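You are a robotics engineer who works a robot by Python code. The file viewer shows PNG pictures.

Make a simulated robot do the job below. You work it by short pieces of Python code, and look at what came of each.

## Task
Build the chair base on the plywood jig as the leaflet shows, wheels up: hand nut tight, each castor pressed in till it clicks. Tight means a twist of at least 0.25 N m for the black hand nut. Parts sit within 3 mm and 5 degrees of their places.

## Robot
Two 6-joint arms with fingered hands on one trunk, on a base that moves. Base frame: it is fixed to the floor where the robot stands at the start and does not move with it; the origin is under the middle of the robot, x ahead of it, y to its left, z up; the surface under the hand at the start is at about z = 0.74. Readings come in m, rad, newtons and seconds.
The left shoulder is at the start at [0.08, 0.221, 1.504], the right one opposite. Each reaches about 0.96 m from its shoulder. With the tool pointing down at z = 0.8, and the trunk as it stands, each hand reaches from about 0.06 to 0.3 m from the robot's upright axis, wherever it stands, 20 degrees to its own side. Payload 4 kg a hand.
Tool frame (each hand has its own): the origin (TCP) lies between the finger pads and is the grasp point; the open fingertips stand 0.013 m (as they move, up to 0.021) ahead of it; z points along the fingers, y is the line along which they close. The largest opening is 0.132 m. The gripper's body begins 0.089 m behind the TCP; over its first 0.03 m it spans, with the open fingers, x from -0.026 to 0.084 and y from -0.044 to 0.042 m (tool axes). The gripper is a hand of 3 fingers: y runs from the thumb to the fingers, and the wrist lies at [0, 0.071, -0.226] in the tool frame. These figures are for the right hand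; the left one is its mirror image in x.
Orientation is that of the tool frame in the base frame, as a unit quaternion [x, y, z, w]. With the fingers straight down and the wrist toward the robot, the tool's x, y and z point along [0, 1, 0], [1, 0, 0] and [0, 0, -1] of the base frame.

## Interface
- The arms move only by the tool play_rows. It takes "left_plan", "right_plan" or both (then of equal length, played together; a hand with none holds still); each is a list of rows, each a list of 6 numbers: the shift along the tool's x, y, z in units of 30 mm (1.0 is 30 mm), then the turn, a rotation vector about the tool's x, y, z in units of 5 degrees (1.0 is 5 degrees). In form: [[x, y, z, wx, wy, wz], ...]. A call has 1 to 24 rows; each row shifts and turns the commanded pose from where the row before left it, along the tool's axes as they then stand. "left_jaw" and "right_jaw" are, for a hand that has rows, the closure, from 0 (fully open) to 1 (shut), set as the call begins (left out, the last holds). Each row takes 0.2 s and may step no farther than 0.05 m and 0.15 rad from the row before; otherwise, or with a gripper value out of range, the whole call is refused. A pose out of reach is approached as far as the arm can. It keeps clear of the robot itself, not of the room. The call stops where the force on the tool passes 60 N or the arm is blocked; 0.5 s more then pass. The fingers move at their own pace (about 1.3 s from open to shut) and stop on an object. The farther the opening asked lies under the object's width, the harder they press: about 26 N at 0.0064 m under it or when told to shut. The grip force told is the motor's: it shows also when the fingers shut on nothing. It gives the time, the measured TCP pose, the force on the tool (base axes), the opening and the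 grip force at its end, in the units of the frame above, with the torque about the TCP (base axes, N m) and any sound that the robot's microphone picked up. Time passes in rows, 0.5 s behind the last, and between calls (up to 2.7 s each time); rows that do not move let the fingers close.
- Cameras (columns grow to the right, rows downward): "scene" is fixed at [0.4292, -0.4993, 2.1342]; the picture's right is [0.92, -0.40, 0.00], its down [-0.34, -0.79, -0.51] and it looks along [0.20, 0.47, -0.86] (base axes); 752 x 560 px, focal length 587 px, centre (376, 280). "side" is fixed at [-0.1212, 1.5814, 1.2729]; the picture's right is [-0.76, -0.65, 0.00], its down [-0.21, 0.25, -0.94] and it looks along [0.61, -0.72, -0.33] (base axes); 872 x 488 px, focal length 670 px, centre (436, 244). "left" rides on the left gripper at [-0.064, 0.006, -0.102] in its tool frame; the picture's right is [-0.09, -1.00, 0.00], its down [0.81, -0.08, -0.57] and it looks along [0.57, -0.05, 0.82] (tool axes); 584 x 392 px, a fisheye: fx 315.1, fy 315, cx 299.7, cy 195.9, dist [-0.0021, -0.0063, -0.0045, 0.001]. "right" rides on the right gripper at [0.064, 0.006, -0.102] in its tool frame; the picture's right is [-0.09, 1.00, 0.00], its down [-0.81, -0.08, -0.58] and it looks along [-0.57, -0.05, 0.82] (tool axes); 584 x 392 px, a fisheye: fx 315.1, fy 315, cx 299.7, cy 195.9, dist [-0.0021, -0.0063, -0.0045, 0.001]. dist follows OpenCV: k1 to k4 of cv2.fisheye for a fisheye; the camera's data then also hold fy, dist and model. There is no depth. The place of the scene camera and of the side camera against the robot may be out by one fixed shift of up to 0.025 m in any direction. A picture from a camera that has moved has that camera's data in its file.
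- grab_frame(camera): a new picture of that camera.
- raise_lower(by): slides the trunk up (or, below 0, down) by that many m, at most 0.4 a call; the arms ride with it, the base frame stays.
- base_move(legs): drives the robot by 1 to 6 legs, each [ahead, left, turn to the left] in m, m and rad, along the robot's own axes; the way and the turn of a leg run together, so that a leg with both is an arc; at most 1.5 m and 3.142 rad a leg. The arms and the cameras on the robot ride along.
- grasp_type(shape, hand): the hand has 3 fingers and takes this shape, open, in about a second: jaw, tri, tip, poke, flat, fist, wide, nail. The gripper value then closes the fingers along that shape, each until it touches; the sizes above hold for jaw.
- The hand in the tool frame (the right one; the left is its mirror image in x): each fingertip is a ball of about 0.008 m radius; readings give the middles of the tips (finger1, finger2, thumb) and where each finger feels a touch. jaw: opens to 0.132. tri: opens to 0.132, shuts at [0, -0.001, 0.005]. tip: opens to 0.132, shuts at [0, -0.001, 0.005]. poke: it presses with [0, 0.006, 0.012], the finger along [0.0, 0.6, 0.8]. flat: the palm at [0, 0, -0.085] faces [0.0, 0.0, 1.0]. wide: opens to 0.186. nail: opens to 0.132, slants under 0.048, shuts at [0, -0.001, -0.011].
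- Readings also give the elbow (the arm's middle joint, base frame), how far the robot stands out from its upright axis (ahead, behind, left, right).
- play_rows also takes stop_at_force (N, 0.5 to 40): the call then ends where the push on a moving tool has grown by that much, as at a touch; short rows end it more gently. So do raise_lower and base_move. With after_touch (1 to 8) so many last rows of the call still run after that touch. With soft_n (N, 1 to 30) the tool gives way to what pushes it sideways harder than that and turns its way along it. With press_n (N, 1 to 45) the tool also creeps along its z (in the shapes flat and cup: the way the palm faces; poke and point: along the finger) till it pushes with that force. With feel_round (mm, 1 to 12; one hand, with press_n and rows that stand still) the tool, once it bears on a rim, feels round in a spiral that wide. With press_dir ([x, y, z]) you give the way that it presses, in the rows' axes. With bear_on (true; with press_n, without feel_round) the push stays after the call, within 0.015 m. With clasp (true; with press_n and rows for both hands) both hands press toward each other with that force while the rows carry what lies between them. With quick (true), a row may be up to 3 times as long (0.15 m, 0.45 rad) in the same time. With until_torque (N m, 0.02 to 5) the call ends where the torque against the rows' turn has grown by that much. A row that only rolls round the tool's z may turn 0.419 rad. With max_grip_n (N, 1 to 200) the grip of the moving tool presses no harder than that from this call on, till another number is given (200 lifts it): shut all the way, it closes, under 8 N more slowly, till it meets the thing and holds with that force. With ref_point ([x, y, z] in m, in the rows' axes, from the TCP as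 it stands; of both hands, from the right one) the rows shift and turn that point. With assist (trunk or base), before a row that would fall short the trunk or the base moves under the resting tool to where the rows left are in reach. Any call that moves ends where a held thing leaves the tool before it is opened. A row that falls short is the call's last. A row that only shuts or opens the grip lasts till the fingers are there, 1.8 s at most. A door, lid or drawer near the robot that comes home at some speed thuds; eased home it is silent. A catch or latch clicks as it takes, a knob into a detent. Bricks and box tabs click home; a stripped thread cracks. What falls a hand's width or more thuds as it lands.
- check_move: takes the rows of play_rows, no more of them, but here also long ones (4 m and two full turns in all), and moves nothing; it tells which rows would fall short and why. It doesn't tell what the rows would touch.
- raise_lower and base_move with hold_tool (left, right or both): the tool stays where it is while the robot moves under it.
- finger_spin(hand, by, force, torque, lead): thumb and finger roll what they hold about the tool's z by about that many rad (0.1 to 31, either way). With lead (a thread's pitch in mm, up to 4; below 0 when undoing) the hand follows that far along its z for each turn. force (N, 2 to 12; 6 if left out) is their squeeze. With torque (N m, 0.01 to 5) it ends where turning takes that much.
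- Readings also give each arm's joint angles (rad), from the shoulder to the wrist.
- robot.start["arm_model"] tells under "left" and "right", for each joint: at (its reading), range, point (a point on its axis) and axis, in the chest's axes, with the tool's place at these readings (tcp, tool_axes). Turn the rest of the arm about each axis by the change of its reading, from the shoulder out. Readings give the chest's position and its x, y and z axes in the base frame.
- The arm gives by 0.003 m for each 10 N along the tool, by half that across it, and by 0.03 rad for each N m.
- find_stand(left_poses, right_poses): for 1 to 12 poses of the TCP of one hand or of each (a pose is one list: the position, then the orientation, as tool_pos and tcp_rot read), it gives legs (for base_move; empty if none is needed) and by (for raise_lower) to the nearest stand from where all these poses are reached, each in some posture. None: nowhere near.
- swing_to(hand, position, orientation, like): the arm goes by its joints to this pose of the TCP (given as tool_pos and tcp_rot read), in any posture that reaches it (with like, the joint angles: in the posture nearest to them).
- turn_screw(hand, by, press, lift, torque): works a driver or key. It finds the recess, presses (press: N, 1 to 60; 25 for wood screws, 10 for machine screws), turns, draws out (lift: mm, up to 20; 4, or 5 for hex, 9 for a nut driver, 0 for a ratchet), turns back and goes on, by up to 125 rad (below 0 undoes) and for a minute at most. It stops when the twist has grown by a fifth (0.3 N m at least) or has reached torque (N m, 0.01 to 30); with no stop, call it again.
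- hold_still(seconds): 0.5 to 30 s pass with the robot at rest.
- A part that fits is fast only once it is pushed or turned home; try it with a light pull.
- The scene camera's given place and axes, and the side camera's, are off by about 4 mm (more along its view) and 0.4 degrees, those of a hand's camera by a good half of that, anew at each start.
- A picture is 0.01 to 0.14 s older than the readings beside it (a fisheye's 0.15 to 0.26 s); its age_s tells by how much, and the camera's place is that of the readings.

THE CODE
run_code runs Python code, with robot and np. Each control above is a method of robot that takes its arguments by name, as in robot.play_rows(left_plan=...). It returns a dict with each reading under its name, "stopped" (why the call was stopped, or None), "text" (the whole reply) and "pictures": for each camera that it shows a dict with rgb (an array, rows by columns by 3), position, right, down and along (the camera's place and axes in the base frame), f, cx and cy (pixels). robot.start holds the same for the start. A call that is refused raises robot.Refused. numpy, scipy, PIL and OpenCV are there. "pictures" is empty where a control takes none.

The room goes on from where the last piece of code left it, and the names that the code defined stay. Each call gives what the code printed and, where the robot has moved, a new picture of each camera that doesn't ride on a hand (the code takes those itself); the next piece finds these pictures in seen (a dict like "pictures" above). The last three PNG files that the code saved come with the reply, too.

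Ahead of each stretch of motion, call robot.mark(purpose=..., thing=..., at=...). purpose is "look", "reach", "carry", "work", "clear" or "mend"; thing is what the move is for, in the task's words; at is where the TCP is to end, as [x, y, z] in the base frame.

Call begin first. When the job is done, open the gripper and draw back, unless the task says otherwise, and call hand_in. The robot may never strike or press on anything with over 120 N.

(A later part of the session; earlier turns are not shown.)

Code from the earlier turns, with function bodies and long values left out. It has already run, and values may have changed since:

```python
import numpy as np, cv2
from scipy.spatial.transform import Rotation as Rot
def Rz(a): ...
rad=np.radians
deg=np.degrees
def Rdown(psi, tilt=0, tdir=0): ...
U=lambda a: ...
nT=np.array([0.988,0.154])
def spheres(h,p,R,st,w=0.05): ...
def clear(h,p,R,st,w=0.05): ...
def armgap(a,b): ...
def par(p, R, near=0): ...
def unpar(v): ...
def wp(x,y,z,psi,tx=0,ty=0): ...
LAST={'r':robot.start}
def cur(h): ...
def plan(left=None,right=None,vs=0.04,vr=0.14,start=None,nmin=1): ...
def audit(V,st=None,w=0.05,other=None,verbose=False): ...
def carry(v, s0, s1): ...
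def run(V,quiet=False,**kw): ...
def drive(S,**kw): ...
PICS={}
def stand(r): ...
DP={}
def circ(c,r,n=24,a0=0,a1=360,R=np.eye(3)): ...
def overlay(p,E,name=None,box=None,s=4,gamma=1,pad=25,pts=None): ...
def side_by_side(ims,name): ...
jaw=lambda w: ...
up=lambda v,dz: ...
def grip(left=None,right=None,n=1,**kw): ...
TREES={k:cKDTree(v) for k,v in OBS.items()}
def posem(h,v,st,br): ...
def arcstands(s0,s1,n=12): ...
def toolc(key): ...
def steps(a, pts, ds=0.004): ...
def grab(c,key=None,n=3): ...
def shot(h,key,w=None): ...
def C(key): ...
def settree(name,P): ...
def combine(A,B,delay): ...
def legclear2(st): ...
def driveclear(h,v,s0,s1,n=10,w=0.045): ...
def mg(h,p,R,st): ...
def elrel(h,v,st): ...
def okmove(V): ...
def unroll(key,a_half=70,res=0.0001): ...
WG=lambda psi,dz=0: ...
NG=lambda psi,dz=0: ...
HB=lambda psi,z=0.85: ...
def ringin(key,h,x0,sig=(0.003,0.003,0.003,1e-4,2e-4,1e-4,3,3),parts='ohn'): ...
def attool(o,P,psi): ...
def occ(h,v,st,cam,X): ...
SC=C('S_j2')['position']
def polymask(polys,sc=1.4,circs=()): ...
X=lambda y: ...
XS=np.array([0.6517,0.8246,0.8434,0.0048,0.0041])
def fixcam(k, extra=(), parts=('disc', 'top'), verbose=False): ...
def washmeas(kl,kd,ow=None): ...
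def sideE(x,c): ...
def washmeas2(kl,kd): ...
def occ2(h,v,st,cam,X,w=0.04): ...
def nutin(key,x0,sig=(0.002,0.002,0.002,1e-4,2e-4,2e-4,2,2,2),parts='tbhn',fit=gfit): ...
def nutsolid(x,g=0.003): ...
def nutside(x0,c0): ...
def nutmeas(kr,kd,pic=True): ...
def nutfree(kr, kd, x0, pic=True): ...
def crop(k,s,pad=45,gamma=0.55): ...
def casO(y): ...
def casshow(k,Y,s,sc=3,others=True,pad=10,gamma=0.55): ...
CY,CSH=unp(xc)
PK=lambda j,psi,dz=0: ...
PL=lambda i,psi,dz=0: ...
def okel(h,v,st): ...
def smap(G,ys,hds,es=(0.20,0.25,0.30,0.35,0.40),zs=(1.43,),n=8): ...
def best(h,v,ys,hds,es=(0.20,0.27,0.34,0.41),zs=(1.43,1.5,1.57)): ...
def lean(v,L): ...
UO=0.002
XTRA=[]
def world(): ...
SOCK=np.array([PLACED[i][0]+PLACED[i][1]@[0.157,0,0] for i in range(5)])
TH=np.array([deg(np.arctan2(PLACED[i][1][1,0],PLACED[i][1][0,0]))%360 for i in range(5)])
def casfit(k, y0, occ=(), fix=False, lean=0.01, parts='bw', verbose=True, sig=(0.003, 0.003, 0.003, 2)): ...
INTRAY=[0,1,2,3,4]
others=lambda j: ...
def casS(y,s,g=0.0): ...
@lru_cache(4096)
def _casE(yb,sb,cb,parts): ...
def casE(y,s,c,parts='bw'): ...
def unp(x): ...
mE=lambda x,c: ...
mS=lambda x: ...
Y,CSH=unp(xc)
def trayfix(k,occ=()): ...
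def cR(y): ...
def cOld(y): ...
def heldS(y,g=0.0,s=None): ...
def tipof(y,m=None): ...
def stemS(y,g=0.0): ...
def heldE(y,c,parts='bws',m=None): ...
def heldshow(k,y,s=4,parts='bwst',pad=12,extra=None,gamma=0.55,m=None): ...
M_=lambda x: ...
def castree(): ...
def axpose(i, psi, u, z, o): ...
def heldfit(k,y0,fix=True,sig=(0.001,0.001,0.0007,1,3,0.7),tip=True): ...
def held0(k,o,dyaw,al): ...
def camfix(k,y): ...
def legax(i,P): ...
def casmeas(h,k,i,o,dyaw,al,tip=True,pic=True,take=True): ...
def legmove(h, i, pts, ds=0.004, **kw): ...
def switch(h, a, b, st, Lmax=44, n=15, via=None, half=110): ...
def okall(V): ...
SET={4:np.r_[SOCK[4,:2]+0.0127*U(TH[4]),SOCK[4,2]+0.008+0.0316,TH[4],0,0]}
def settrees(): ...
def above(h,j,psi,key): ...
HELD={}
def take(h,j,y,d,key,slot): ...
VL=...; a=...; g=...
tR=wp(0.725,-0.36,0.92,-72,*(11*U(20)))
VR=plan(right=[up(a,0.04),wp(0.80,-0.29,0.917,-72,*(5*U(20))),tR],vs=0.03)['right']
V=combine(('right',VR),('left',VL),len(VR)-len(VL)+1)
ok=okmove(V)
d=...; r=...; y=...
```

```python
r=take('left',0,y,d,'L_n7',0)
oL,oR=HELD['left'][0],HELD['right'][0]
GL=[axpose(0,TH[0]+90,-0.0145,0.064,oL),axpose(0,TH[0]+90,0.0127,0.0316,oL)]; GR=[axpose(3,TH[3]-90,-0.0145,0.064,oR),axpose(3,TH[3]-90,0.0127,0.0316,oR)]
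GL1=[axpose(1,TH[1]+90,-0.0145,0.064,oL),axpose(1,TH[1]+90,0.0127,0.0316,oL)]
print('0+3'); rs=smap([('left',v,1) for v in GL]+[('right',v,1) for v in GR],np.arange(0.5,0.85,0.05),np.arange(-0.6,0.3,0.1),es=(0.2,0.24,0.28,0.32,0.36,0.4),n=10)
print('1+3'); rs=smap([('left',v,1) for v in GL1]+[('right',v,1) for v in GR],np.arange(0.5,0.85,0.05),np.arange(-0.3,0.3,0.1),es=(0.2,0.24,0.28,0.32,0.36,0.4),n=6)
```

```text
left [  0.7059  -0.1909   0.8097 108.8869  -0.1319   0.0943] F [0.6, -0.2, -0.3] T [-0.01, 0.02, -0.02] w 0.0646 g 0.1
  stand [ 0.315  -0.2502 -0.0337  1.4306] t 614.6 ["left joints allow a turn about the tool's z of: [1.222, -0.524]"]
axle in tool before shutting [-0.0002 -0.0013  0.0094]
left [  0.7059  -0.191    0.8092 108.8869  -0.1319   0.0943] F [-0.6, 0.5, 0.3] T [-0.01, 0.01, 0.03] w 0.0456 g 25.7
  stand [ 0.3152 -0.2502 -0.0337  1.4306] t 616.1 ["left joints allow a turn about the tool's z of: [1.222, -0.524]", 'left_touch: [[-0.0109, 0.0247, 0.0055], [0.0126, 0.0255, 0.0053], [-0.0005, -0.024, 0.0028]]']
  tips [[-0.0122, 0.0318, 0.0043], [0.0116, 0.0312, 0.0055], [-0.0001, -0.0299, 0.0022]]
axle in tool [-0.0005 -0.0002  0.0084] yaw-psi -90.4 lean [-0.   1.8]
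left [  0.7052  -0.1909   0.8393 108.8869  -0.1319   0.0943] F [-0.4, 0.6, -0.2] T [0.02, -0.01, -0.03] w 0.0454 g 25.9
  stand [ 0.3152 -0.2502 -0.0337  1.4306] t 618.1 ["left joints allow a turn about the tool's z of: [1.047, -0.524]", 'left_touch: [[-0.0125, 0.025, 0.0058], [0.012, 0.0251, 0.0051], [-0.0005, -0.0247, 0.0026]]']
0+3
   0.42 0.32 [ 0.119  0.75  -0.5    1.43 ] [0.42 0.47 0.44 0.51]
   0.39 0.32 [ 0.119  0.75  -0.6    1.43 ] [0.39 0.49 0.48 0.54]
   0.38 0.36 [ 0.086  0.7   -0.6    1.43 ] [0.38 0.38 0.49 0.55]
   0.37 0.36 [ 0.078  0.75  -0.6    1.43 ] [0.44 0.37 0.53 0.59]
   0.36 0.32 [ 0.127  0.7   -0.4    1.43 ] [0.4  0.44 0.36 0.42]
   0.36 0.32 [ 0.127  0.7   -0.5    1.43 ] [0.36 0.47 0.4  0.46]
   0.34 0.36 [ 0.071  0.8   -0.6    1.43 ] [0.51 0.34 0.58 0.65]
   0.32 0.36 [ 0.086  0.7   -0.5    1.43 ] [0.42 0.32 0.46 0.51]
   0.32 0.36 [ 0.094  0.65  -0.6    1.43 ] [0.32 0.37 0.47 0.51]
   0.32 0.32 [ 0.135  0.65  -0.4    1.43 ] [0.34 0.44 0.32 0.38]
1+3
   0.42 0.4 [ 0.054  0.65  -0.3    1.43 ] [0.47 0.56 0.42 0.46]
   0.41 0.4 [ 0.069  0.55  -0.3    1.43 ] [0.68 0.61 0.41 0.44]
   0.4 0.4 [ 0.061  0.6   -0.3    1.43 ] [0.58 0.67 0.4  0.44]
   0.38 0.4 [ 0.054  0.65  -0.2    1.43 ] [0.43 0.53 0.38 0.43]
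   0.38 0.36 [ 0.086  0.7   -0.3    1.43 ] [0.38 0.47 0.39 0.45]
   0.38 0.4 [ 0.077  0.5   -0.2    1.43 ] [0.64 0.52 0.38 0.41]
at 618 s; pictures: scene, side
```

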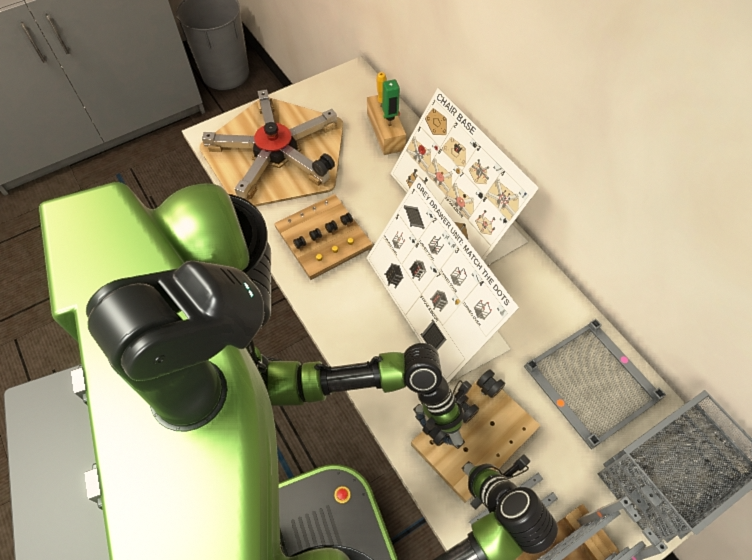

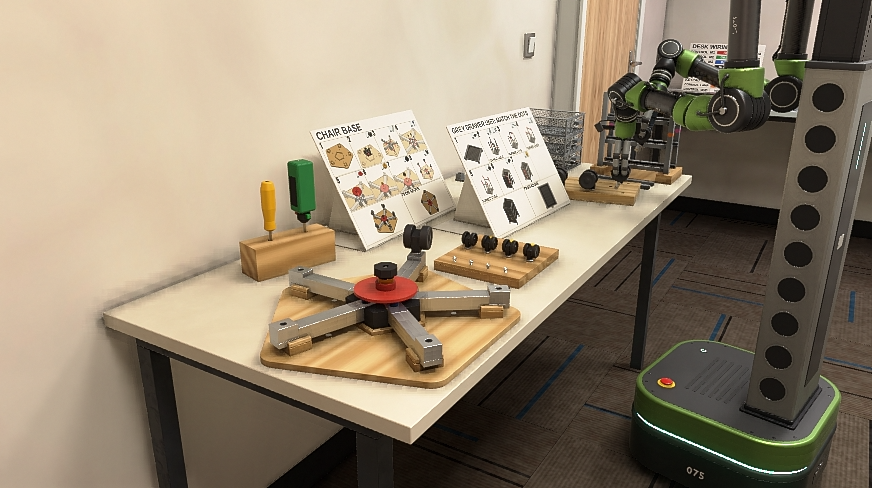

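```python
s0=stand(LAST['r']); S5=np.array([0.115,0.70,-0.4,1.43]); a=cur('left')
tL=wp(0.705,-0.10,0.935,115); V=plan(left=[up(a,0.045),tL],vs=0.03); audit(V); print(okmove(V))
print([round(posem(h,v,S5,1),2) for h,G in (('left',GL),('right',GR)) for v in G],[clear('left',*unpar(v),S5) for v in GL])
for h,v in (('right',cur('right')),('left',tL)):
    tp=min((min(t.query(carry(v,s0,s)[:3]-[0,0,0.055])[0] for t in TREES.values())) for s in arcstands(s0,S5,30))
    print(h,driveclear(h,v,s0,S5,n=30),'stem',round(tp,3),carry(v,s0,S5).round(3))
print('legs',np.round([legclear2(s) for s in arcstands(s0,S5,12)],3),'edge',min(0.553-nT@s[:2] for s in arcstands(s0,S5,30)))
L5=carry(tL,s0,S5); R5=carry(cur('right'),s0,S5)
wR=wp(0.47,0.50,0.915,125)
VL=plan(left=[wp(0.66,0.80,0.94,97),wp(0.805,0.848,0.91,99),up(GL[0],0.01),GL[0]],vs=0.035,start={'left':L5})['left']
VR=plan(right=switch('right',R5,wR,S5),vr=0.145,start={'right':R5})['right']; V5=combine(('left',VL),('right',VR),0); audit(V5,st=S5); print(len(VL),len(VR))
print(np.array([np.r_[v[3:],elrel('right',v,S5)[0],mg('right',*unpar(v),S5)] for v in VR[::3]]).round(2))
```

```text
left: 8 rows, joint margin 0.31 (row 8, joint 2), max step 0.08, clear 0.054 castors (row 0), end q [ 0.02 -0.24  2.25  0.62 -1.64  2.18]
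   arm gap 0.067 (row 1)
(True, 'every row is in reach')
[np.float64(0.42), np.float64(0.39), np.float64(0.38), np.float64(0.44)] [(np.float64(0.08598883090128012), 'yellow'), (np.float64(0.06026914770778994), 'yellow')]
right (np.float64(0.07036117276810246), 'rack') stem 0.133 [  0.458   0.45    0.919 -92.952  11.301   0.185]
left (np.float64(0.11430660182930392), 'castors') stem 0.1 [ 0.533  0.701  0.934 94.013  0.     0.   ]
legs [0.15  0.225 0.303 0.383 0.464 0.529 0.452 0.376 0.3   0.224 0.149 0.075] edge 0.28010546960000005
left: 31 rows, joint margin 0.17 (row 6, joint 4), max step 0.16, clear 0.079 set (row 7), end q [ 0.49  0.47  1.18  0.7  -1.59  1.67]
right: 31 rows, joint margin -0.05 (row 3, joint 4), max step 0.16, clear 0.256 set (row 23), end q [-0.68 -0.08  2.04 -0.66 -1.67 -2.07]
   arm gap 0.159 (row 0)
14 32
[[-92.95  11.3    0.19   0.07  -0.22   1.04   0.16]
 [-76.24   8.69  -0.42   0.1   -0.22   1.05  -0.05]
 [-59.37  26.54  -0.89   0.04  -0.23   1.05   0.05]
 [-37.96  38.13  -0.8    0.01  -0.24   1.05   0.13]
 [-13.81  43.2   -0.06   0.    -0.25   1.05   0.17]
 [ 10.86  43.65   0.93   0.01  -0.26   1.05   0.18]
 [ 35.14  39.26   1.72   0.02  -0.26   1.05   0.14]
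 [ 58.46  31.14   1.96   0.04  -0.25   1.05   0.12]
 [ 80.71  20.4    1.61   0.06  -0.23   1.05   0.14]
 [100.77   6.02   0.53   0.09  -0.21   1.04   0.16]
 [122.12   0.05   0.     0.09  -0.21   1.04   0.31]]
at 618 s; pictures: scene, side
```

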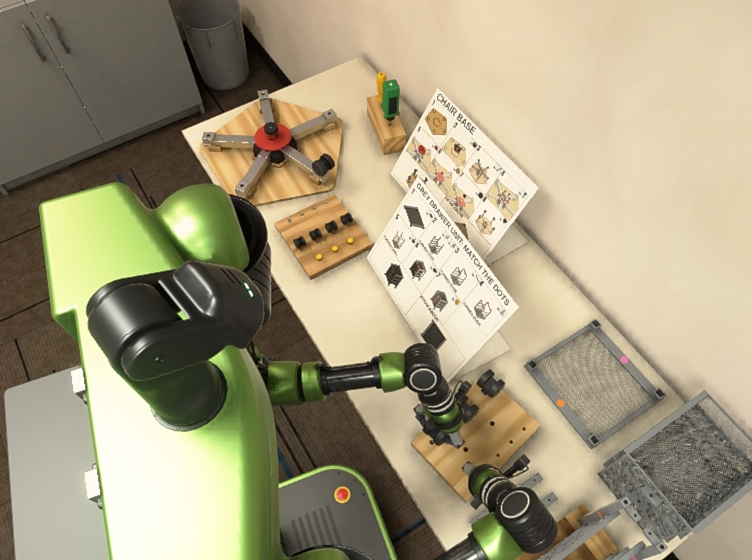

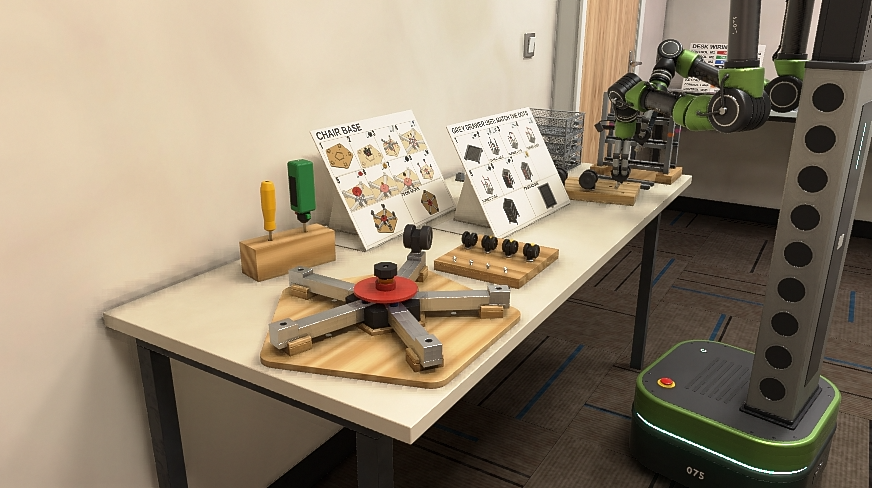

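```python
def switch(h,a,b,st,Lmax=44,n=15,half=110):
    sg=1 if h=='left' else -1; sh=np.r_[st[:2],0]+Rz(st[2])@[0.079,sg*0.221,0]; W=[]
    for t in np.linspace(0,1,n+1)[1:]:
        s=t*t*(3-2*t); v=a+(b-a)*t; v[:3]=a[:3]+(b-a)[:3]*s
        az=deg(np.arctan2(v[1]-sh[1],v[0]-sh[0])); L=Lmax*np.cos(np.pi/2*min(abs(v[3]-az)/half,1))
        if t<1: w=min(1,t*n/1.5,(1-t)*n/1.5); v[4:]=w*L*U(az)+(1-w)*v[4:]
        W.append(v)
    return W
r=run(V)
if not r['stopped']:
    r=drive(S5); st=stand(r); shot('left','L_n8'); shot('right','R_n8')
    GL[0]=axpose(0,TH[0]+90.4,-0.0145,0.064,oL)
    VL=plan(left=[wp(0.66,0.80,0.94,99),wp(0.805,0.848,0.91,99),up(GL[0],0.01),GL[0]],vs=0.03,nmin=16)['left']
    VR=plan(right=switch('right',cur('right'),wR,st),vr=0.145)['right']; V=combine(('left',VL),('right',VR),0); audit(V); print(okall(V))
    side_by_side([cv2.resize(PICS[k]['rgb'],None,fx=1.4,fy=1.4) for k in ('L_n8','R_n8')],'/tmp/a.png')
```

```text
left [  0.7048  -0.0985   0.9354 115.07     0.0621   0.2486] F [0.8, 0.9, -1.2] T [0.02, 0.02, 0.0] w 0.0454 g 25.8
  stand [ 0.315  -0.25   -0.0337  1.4306] t 620.2 ["left joints allow a turn about the tool's z of: [0.524, -0.698]", 'left_touch: [[-0.0112, 0.0254, 0.0055], [0.0122, 0.0253, 0.0052], [-0.0001, -0.0246, 0.0028]]']
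left [ 0.5374  0.7169  0.9345 94.0131 -0.1226  0.2251] F [0.2, 0.1, -0.4] T [0.0, -0.02, -0.02] w 0.0456 g 25.5
right [  0.4615   0.4663   0.9199 -92.8786  11.3656   0.0588] F [0.5, 0.0, -1.3] T [0.03, 0.01, -0.01] w 0.0456 g 26.1
  stand [ 0.12    0.7172 -0.4007  1.4307] t 625.6 ['left_touch: [[-0.0106, 0.0249, 0.0056], [0.012, 0.025, 0.0045], [0.0002, -0.025, 0.0027]]', 'right_touch: [[0.0115, 0.0245, 0.0049], [-0.0122, 0.0249, 0.0046], [-0.0004, -0.0251, 0.0033]]']
left: 31 rows, joint margin 0.21 (row 8, joint 4), max step 0.12, clear 0.079 set (row 8), end q [ 0.46  0.45  1.21  0.69 -1.57  1.71]
right: 31 rows, joint margin 0.08 (row 3, joint 4), max step 0.15, clear 0.254 set (row 23), end q [-0.63 -0.1   2.06 -0.64 -1.64 -2.1 ]
   arm gap 0.160 (row 0)
(True, 'every row is in reach')
at 626 s; pictures: scene, side, a.png
```

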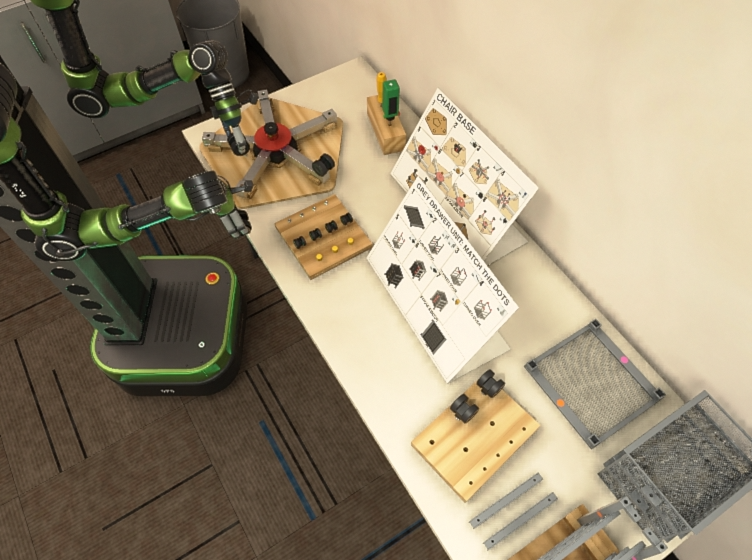

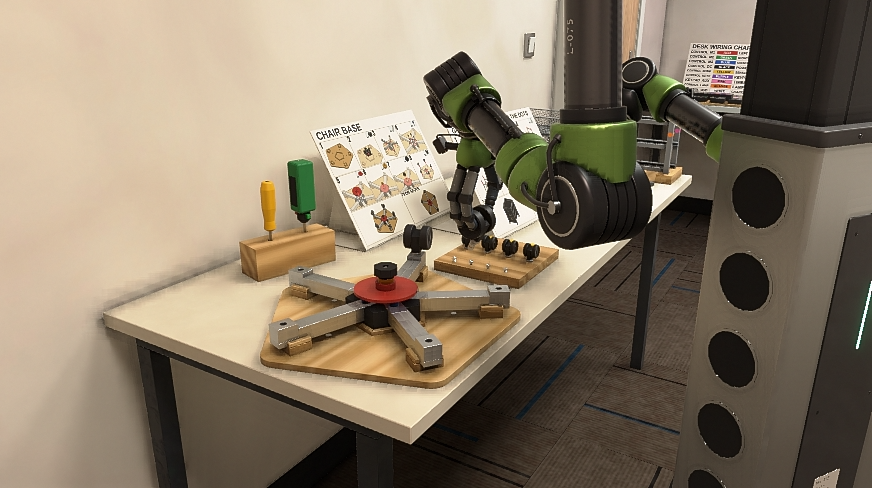

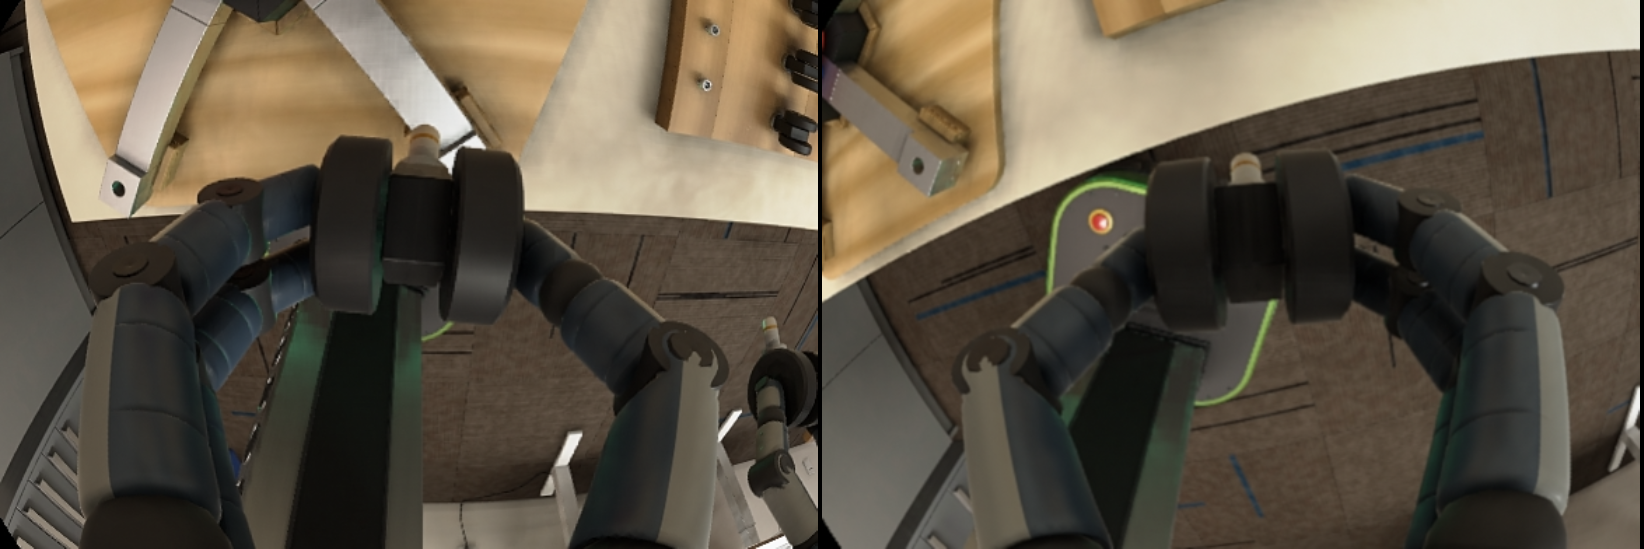

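```python
def inhand(h,k,al,tip=True):
    o,dy=HELD[h][:2]; DP[k]=np.zeros(6); y=heldfit(k,held0(k,o,dy,al),sig=(0.001,0.001,0.0007,1,4,1.5),tip=tip); p,R=toolc(k)
    ax=R.T@cR(y)[:,1]; print(h,'axle in tool',(R.T@(y[:3]-p)).round(4),'axle direction',ax.round(3),'swing',y[4].round(1),'roll',y[5].round(1)); return R.T@(y[:3]-p),ax
def axpose2(i,psi,u,z,o,ax):
    # as axpose, with the hand turned so that the axle lies level and square to the leg
    R=Rdown(psi); a=R@ax; t=np.r_[U(TH[i]+90),0]; R=Rot.from_rotvec(np.cross(a/np.linalg.norm(a),t)).as_matrix()@R
    return par(np.r_[SOCK[i,:2]+u*U(TH[i]),SOCK[i,2]+0.008+z]-R@o,R,near=psi)
oL,aL=inhand('left','L_n8',28); gL=axpose2(0,99,-0.0140,0.064,oL,aL); print(gL)
VL=plan(left=[wp(0.66,0.80,0.94,99),wp(0.805,0.848,0.91,99),up(gL,0.01),gL],vs=0.03,nmin=16)['left']; V=combine(('left',VL),('right',VR),0)
if okall(V)[0]:
    robot.mark(purpose='carry',thing='castor',at=[float(x) for x in GL[1][:3]])
    r=run(V); y=casmeas('left','L_n9',0,oL,-90,28)
```

```text
left axle in tool [-0.0012 -0.0008  0.0077] axle direction [-0.023  1.     0.022] swing 25.9 roll -1.1
[  0.8323   0.8532   0.8702 100.2607  -0.2054   1.2171]
left [  0.8324   0.8537   0.8706 100.2125   0.0019   1.2657] F [-0.2, -0.2, -0.6] T [-0.02, -0.02, 0.01] w 0.0453 g 26.0
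right [  0.4698   0.5012   0.9144 124.8038  -0.1094  -0.0343] F [0.1, -0.5, -1.4] T [0.01, 0.01, -0.03] w 0.0452 g 25.8
  stand [ 0.1208  0.7187 -0.4007  1.4317] t 633.6 ["left joints allow a turn about the tool's z of: [0.873, -1.222]", "right joints allow a turn about the tool's z of: [0.524, -0.873]", 'left_touch: [[-0.011, 0.024, 0.0042], [0.0125, 0.024, 0.005], [-0.0001, -0.0259, 0.0038]]', 'right_touch: [[0.0117, 0.0255, 0.0047], [-0.0126, 0.0257, 0.0047], [-0.001, -0.0252, 0.0029]]']
multi [0. 0. 0. 0. 0. 0.] sd [3. 3. 3.] {'L_n9': [0.6, 0.4, -0.7]} [('L_n9', 0, 478, 0.26)]
axle (u,v,z mm) [-14.3   0.9  62.4] tip [-0.   1.3 10. ] swing 28.7 roll 0.2 yaw-leg 1.0 axle in tool [-0.001  -0.0011  0.0085]
at 634 s; pictures: scene, side, a.png
```

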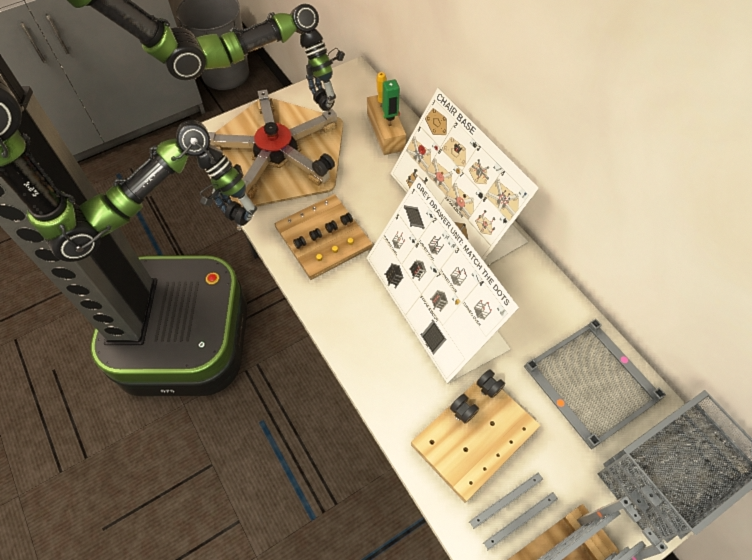

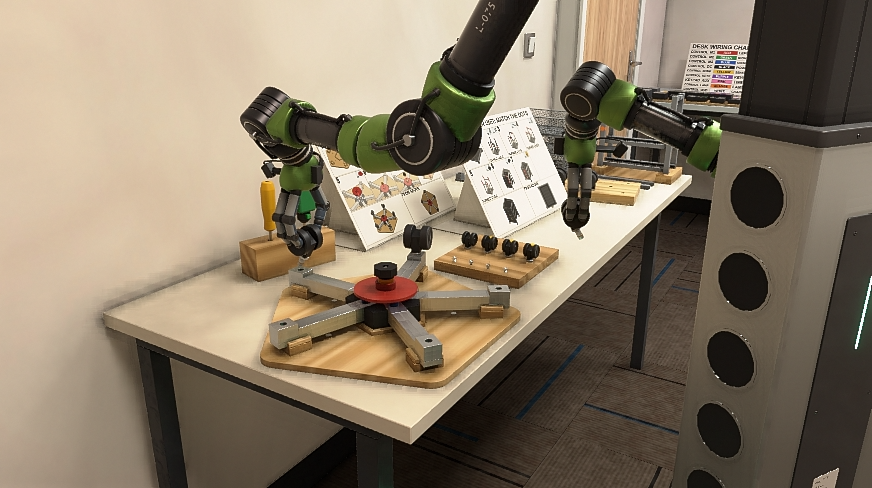

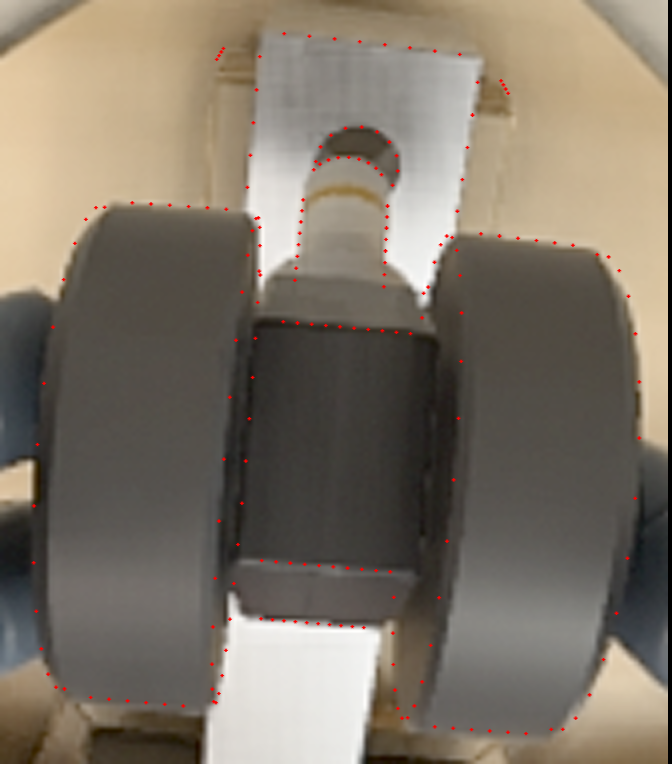

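```python
def nest(h,i,y,gain=0.85):
    t=legax(i,tipof(y))*1e3; du,dv=gain*(0.4-t[0]),-gain*t[1]; assert np.hypot(du,dv)<3.5 and 3<t[2]<16
    a=cur(h); R=Rz(rad(TH[i])); dpsi=-((y[3]-TH[i]+180)%360-180); assert abs(dpsi)<3
    W=[a+np.r_[R@np.array(q)*1e-3,dpsi,0,0] for q in ([du,dv,0.55*(4.2-t[2])],[du,dv,-0.3-t[2]],[du+1.5,dv,-3.6-t[2]])]
    return run({h:np.vstack([steps(a,W[:1],0.003),steps(W[0],W[1:],0.0018)[1:]])},stop_at_force=2.2)
r=nest('left',0,y); y=casmeas('left','L_p0',0,oL,-90,y[4]); grab('side','D_p0',n=6)
overlay(C('D_p0'),np.vstack([heldE(y,C('D_p0')['position'],'st'),circ(SOCK[0]+[0,0,0.008],0.0058,10)]),'/tmp/b.png',s=16,pad=14,gamma=0.7)
```

```text
left [ 0.8331  0.8545  0.8585 99.061  -0.2138  1.2473] F [0.2, 0.7, -0.3] T [0.01, 0.0, -0.02] w 0.0453 g 25.7
  stand [ 0.1207  0.7188 -0.4006  1.4317] t 635.6 ["left joints allow a turn about the tool's z of: [1.396, -1.222]", 'left_touch: [[-0.0108, 0.0244, 0.0032], [0.0115, 0.0236, 0.0048], [0.0004, -0.0256, 0.0039]]']
multi [0. 0. 0. 0. 0. 0.] sd [3. 3. 3.] {'L_p0': [0.0, -0.8, 0.2]} [('L_p0', 0, 495, 0.26)]
axle (u,v,z mm) [-13.6  -0.5  51.7] tip [ 2.1 -0.2 -0.3] swing 30.3 roll 0.3 yaw-leg -0.2 axle in tool [-0.0008 -0.0011  0.0085]
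at 636 s; pictures: scene, side, a.png, b.png
```

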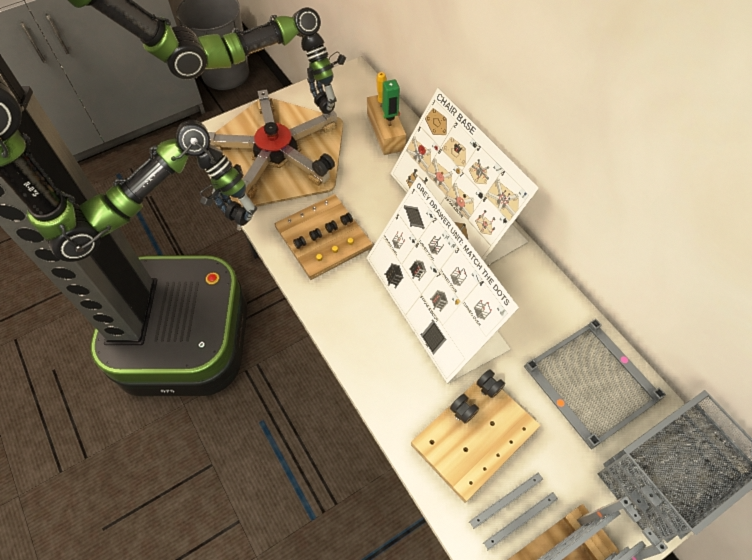

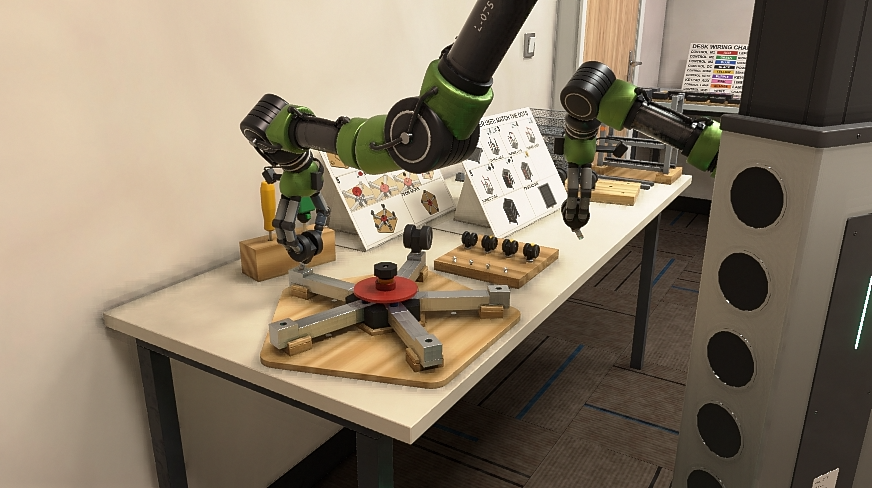

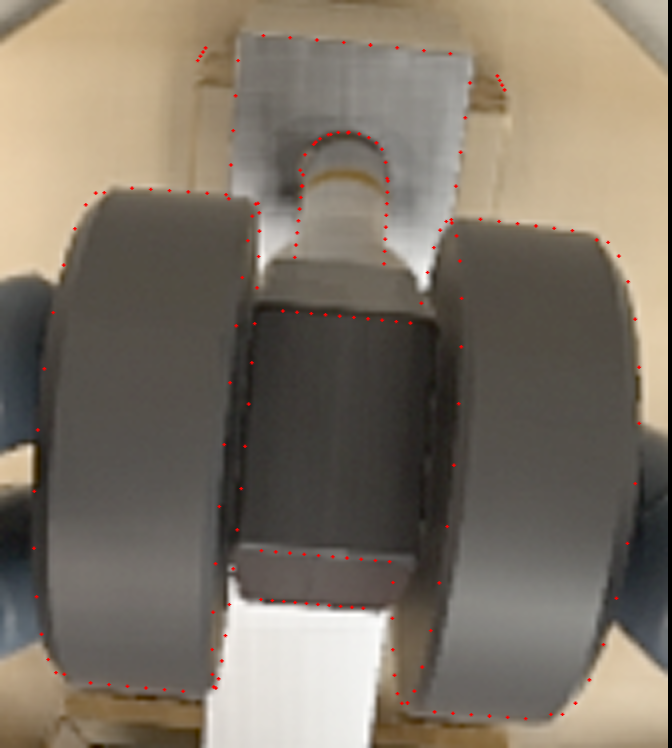

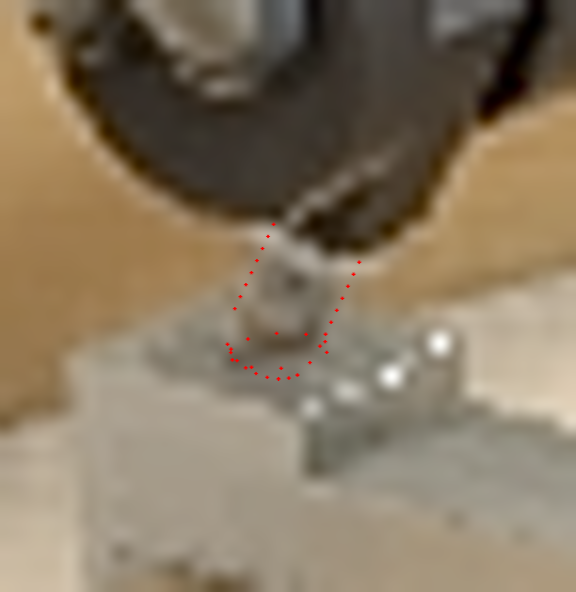

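```python
def rock(h,i,y):
    A=legax(i,y[:3])*1e3; assert -19<A[0]<-8 and abs(A[1])<2.5 and 48<A[2]<53.5
    z=min(A[2],49.9); P=[[A[0]+2,A[1]*0.6,z],[0.3,0.1*A[1],z],[6.4,0,z-0.7],[12.3,0,46.3]]
    robot.mark(purpose='work',thing='castor',at=[float(x) for x in PL(i,0)[:3]])
    return legmove(h,i,[np.array(q)-A for q in P],ds=0.0033,stop_at_force=10)
r=rock('left',0,y); y=casmeas('left','L_p1',0,oL,-90,0.5,tip=False); grab('side','D_p1',n=6)
overlay(C('D_p1'),np.vstack([heldE(y,C('D_p1')['position'],'s'),circ(SOCK[0]+[0,0,0.008],0.0058,10)]),'/tmp/b.png',s=16,pad=14,gamma=0.7)
```

```text
left [ 0.858   0.8581  0.8525 99.061  -0.2138  1.2473] F [-0.7, -0.6, -1.1] T [-0.01, 0.01, -0.02] w 0.0452 g 26.2
  stand [ 0.1222  0.7179 -0.4009  1.432 ] t 637.8 ["left joints allow a turn about the tool's z of: [1.047, -1.222]", 'left_touch: [[-0.0116, 0.0237, 0.0041], [0.0112, 0.0242, 0.0046], [-0.0005, -0.0267, 0.0047]]']
multi [0. 0. 0. 0. 0. 0.] sd [3. 3. 3.] {'L_p1': [-1.1, -1.4, 0.1]} [('L_p1', 0, 465, 0.26)]
axle (u,v,z mm) [10.4 -0.6 45.7] tip [ 0.4 -0.4 -7.7] swing 2.8 roll 0.2 yaw-leg -0.0 axle in tool [-0.0008 -0.0011  0.0082]
at 638 s; pictures: scene, side, a.png, b.png
```

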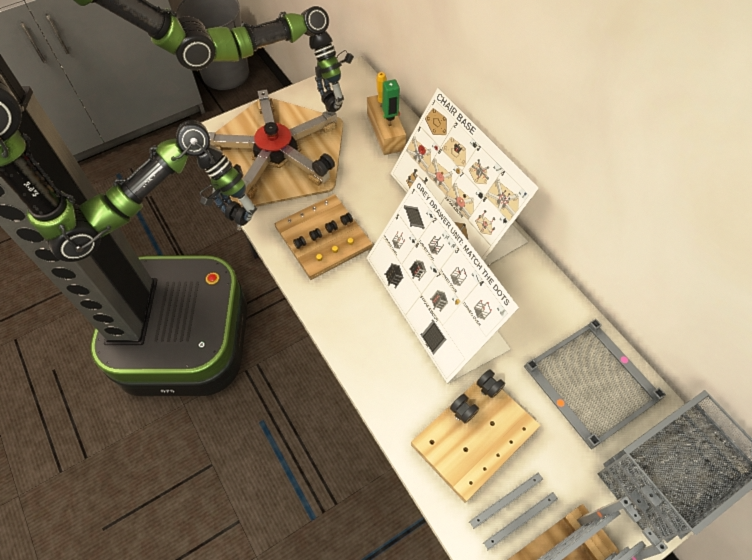

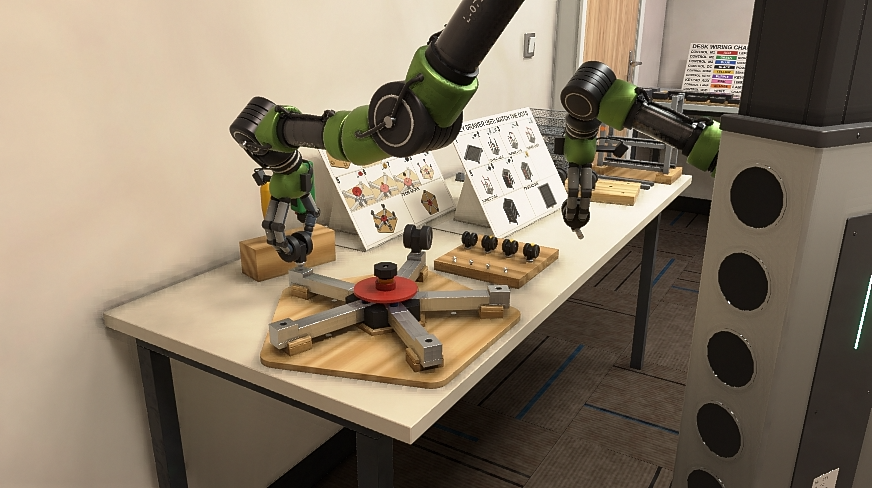

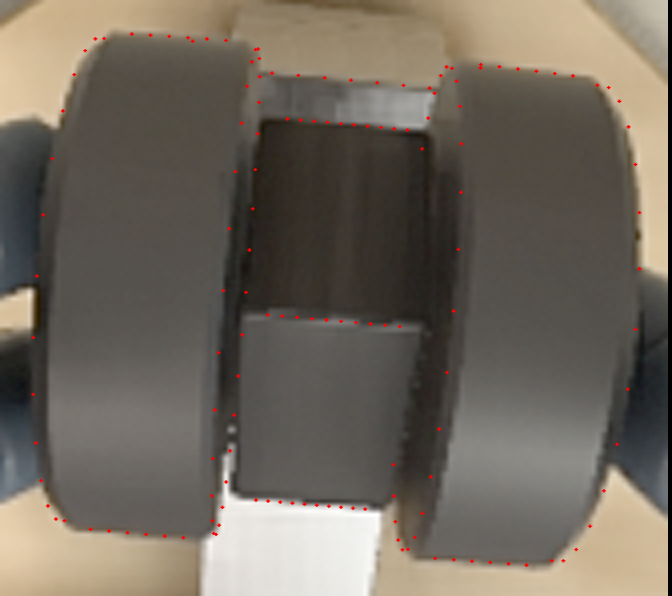

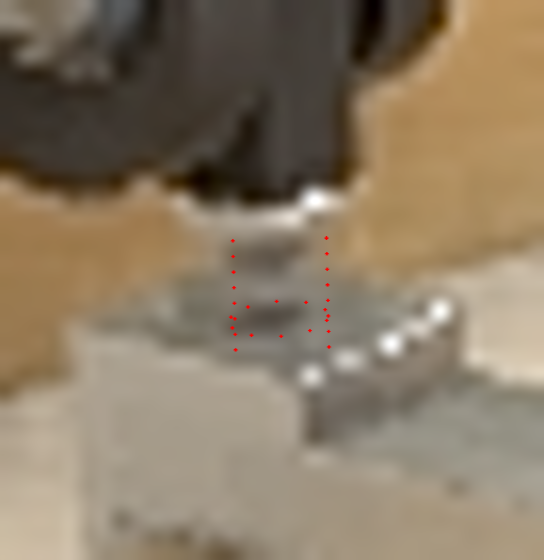

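```python
def press(h,i,y):
    A=legax(i,y[:3])*1e3; assert 8<A[0]<15 and abs(A[1])<2.5 and 40<A[2]<50 and abs(y[4])<5
    du=np.clip(0.8*y[4]*0.92,-2,2.5); r=legmove(h,i,[[du,-0.5*A[1],-4],[du,-0.5*A[1],31.6-A[2]-5]],ds=0.0025,stop_at_force=22)
    heard=[l for l in r['text'].split('\n') if l.startswith('heard')]; print('heard',heard); return r,any('snap' in l or 'click' in l for l in heard)
def pull(h,i):
    F=LAST['r'][h+'_force'][2]; a0=cur(h); r=legmove(h,i,[[0,0,max(F,0)*0.5+2.8]],ds=0.002); print('pull %.1f N, hand rose %.1f mm'%(-r[h+'_force'][2],(cur(h)[2]-a0[2])*1e3)); return r
r,ok=press('left',0,y); grab('side','D_p2',n=4)
if ok: r=pull('left',0)
y=casmeas('left','L_p3',0,oL,-90,0,tip=False); grab('side','D_p3',n=6)
side_by_side([overlay(C(k),np.vstack([circ(SOCK[0]+[0,0,0.008],0.0058,10)]),None,s=14,pad=20,gamma=0.7) for k in ('D_p2','D_p3')],'/tmp/b.png')
```

```text
left [ 0.8613  0.8571  0.8397 99.1753  0.0317  1.0369] F [-5.3, -3.2, 13.4] T [0.02, 0.02, -0.03] w 0.0455 g 25.4
  stand [ 0.1184  0.7179 -0.4007  1.4312] t 640.2 ["left joints allow a turn about the tool's z of: [0.698, -1.222]", 'heard: snap', 'left_touch: [[-0.0111, 0.0237, 0.0045], [0.0125, 0.0237, 0.0041], [-0.0003, -0.025, 0.0036]]']
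heard ['heard: snap']
left [ 0.861   0.8574  0.8404 99.061  -0.337   1.3525] F [-0.7, -2.2, -2.2] T [0.09, 0.04, 0.03] w 0.0454 g 26.0
  stand [ 0.1218  0.7171 -0.4007  1.4312] t 641.4 ["left joints allow a turn about the tool's z of: [0.873, -1.222]", 'left_touch: [[-0.0112, 0.0251, 0.0051], [0.012, 0.0257, 0.0055], [0.0002, -0.0247, 0.003]]']
pull 2.2 N, hand rose 0.7 mm
multi [0. 0. 0. 0. 0. 0.] sd [3. 3. 3.] {'L_p3': [0.0, -0.8, -0.5]} [('L_p3', 0, 433, 0.33)]
axle (u,v,z mm) [13.5  0.3 32.6] tip [  0.8   0.4 -20.2] swing 0.0 roll 0.1 yaw-leg 0.0 axle in tool [-0.0006 -0.0005  0.0081]
at 641 s; pictures: scene, side, a.png, b.png
```

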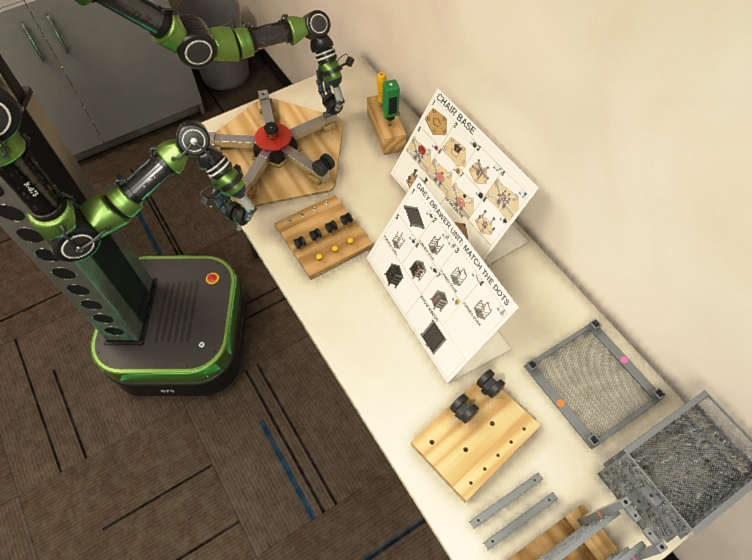

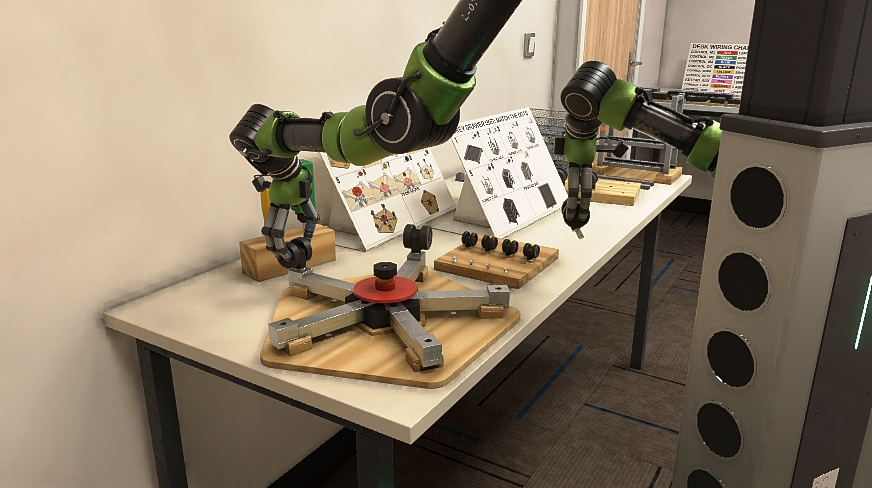

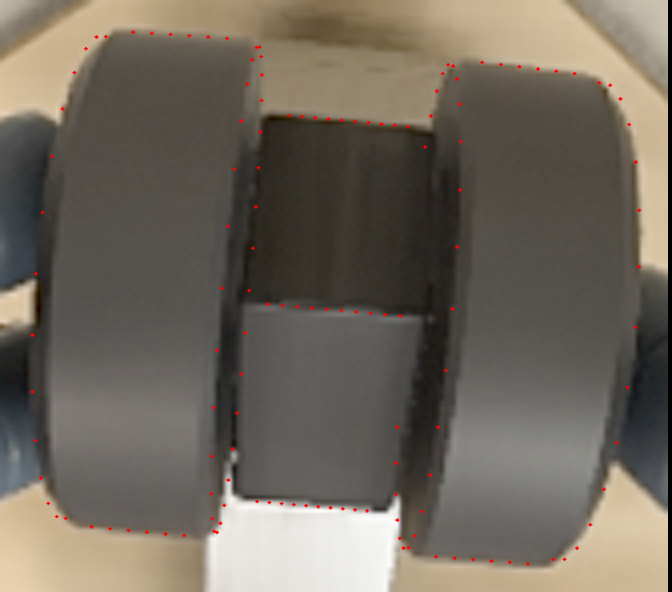

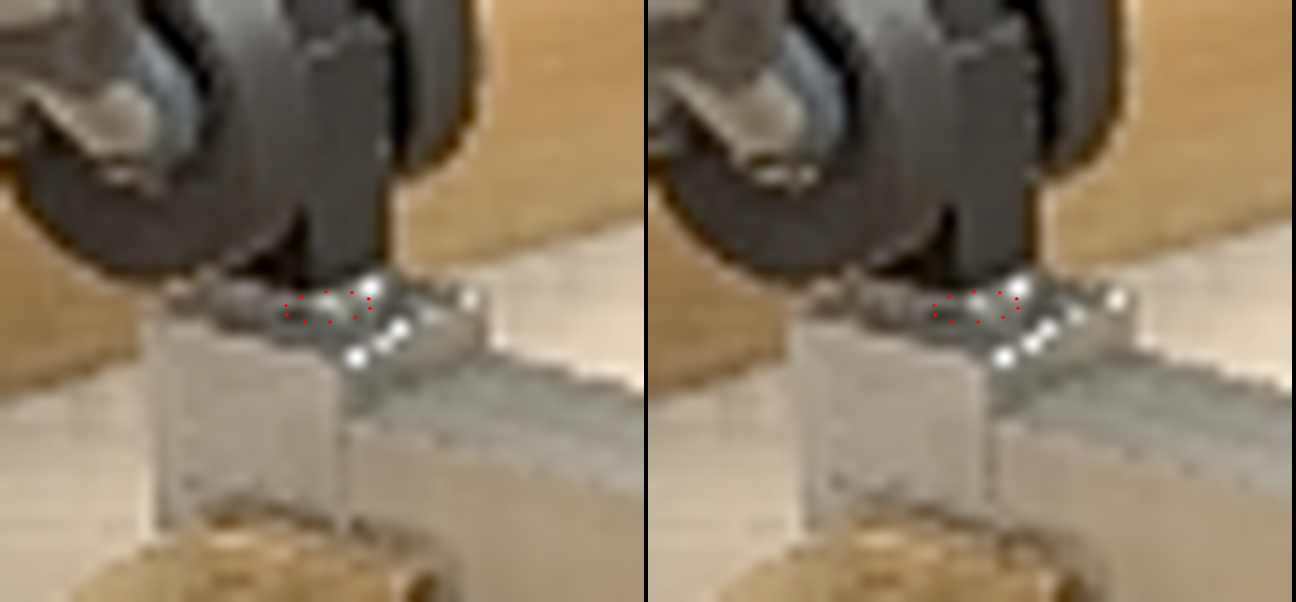

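```python
SET[0]=np.r_[SOCK[0,:2]+0.0127*U(TH[0]),SOCK[0,2]+0.008+0.0316,TH[0],0,0]; settrees()
shot('right','R_p4'); oR,aR=inhand('right','R_p4',28); gR=axpose2(3,135,-0.0145,0.064,oR,aR); eR=axpose2(3,135,0.0127,0.0316,oR,aR); print(gR)
st=stand(LAST['r'])
for wL in (wp(0.66,0.93,0.915,112),wp(0.70,0.95,0.915,108),wp(0.72,0.98,0.915,112),wp(0.66,1.0,0.915,120)):
    print(wL[:4],round(mg('left',*unpar(wL),st),2),[round(armgap(spheres('left',*unpar(wL),st,0.066),spheres('right',*unpar(v),st,0.05)),3) for v in (gR,eR,up(eR,0.07))],round(occ2('left',wL,st,SC,SOCK[3]+[0,0,0.015]),3))
```

```text
right axle in tool [ 0.0016 -0.0004  0.0056] axle direction [-0.001 -1.    -0.002] swing 29.0 roll 0.2
[  0.5209   0.6946   0.8682 135.0431  -0.076    0.0756]
[  0.66    0.93    0.915 112.   ] 0.2 [np.float64(0.081), np.float64(0.079), np.float64(0.094)] 0.033
[  0.7     0.95    0.915 108.   ] 0.17 [np.float64(0.064), np.float64(0.068), np.float64(0.081)] 0.04
[  0.72    0.98    0.915 112.   ] 0.19 [np.float64(0.064), np.float64(0.071), np.float64(0.083)] 0.049
[  0.66    1.      0.915 120.   ] 0.19 [np.float64(0.083), np.float64(0.082), np.float64(0.097)] 0.029
at 641 s; pictures: none, as the robot has not moved
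```

```python
wL=wp(0.67,0.92,0.912,118); a=cur('left')
VL=plan(left=[up(a,0.045),wp(0.79,0.885,0.91,106),wL],vs=0.03)['left']; VR=plan(right=[wp(0.505,0.645,0.905,133),up(gR,0.01),gR],vs=0.025)['right']
V=combine(('left',VL),('right',VR),len(VL)-len(VR)+2); audit(V,w=0.06); ok=okall(V); print(ok)
if ok[0]:
    robot.mark(purpose='clear',thing='castor',at=[float(x) for x in wL[:3]])
    r=grip(left=jaw(0.064),n=1)
    robot.mark(purpose='carry',thing='castor',at=[float(x) for x in eR[:3]])
    r=run(V); y=casmeas('right','R_p5',3,oR,90,29); grab('side','D_p5',n=6)
    overlay(C('D_p5'),np.vstack([heldE(y,C('D_p5')['position'],'st'),circ(SOCK[3]+[0,0,0.008],0.0058,10)]),'/tmp/b.png',s=14,pad=14,gamma=0.7)
```

```text
left: 13 rows, joint margin 0.30 (row 10, joint 4), max step 0.15, clear 0.005 set (row 1), end q [ 0.66 -0.01  1.95  0.68 -1.71  1.98]
right: 13 rows, joint margin 0.30 (row 9, joint 4), max step 0.08, clear 0.147 set (row 13), end q [-1.03  0.18  1.6  -0.69 -1.62 -1.82]
   arm gap 0.081 (row 13)
(True, 'every row is in reach')
left [ 0.861   0.8591  0.8416 99.061  -0.0905  1.1422] F [-0.5, 0.3, 0.2] T [0.01, 0.02, -0.01] w 0.0637 g 0.0
  stand [ 0.1215  0.7175 -0.4006  1.4314] t 642.7 ["left joints allow a turn about the tool's z of: [0.873, -1.222]"]
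  tips [[-0.0119, 0.0387, 0.0052], [0.012, 0.0394, 0.0049], [0.0001, -0.0424, 0.0036]]
left [  0.6695   0.9217   0.9121 118.0169   0.4446  -0.3616] F [0.3, 0.2, 0.4] T [-0.03, 0.02, 0.02] w 0.0639 g 0.0
right [  0.5202   0.6966   0.8687 135.2838   0.0616   0.1499] F [-0.3, 0.3, -1.7] T [0.06, 0.01, 0.03] w 0.046 g 26.5
  stand [ 0.1215  0.7188 -0.4007  1.4301] t 645.8 ["left joints allow a turn about the tool's z of: [0.524, -1.047]", "right joints allow a turn about the tool's z of: [0.698, -1.047]", 'right_touch: [[0.0121, 0.0254, 0.0047], [-0.0121, 0.0247, 0.0051], [-0.0003, -0.0251, 0.0027]]']
multi [0. 0. 0. 0. 0. 0.] sd [3. 3. 3.] {'R_p5': [-0.2, 1.1, 0.4]} [('R_p5', 0, 420, 0.38)]
axle (u,v,z mm) [-16.3  -1.9  64.6] tip [-4.3 -1.8 11.6] swing 26.3 roll 0.1 yaw-leg 0.1 axle in tool [ 0.0016 -0.0005  0.0057]
at 646 s; pictures: scene, side, a.png, b.png
```

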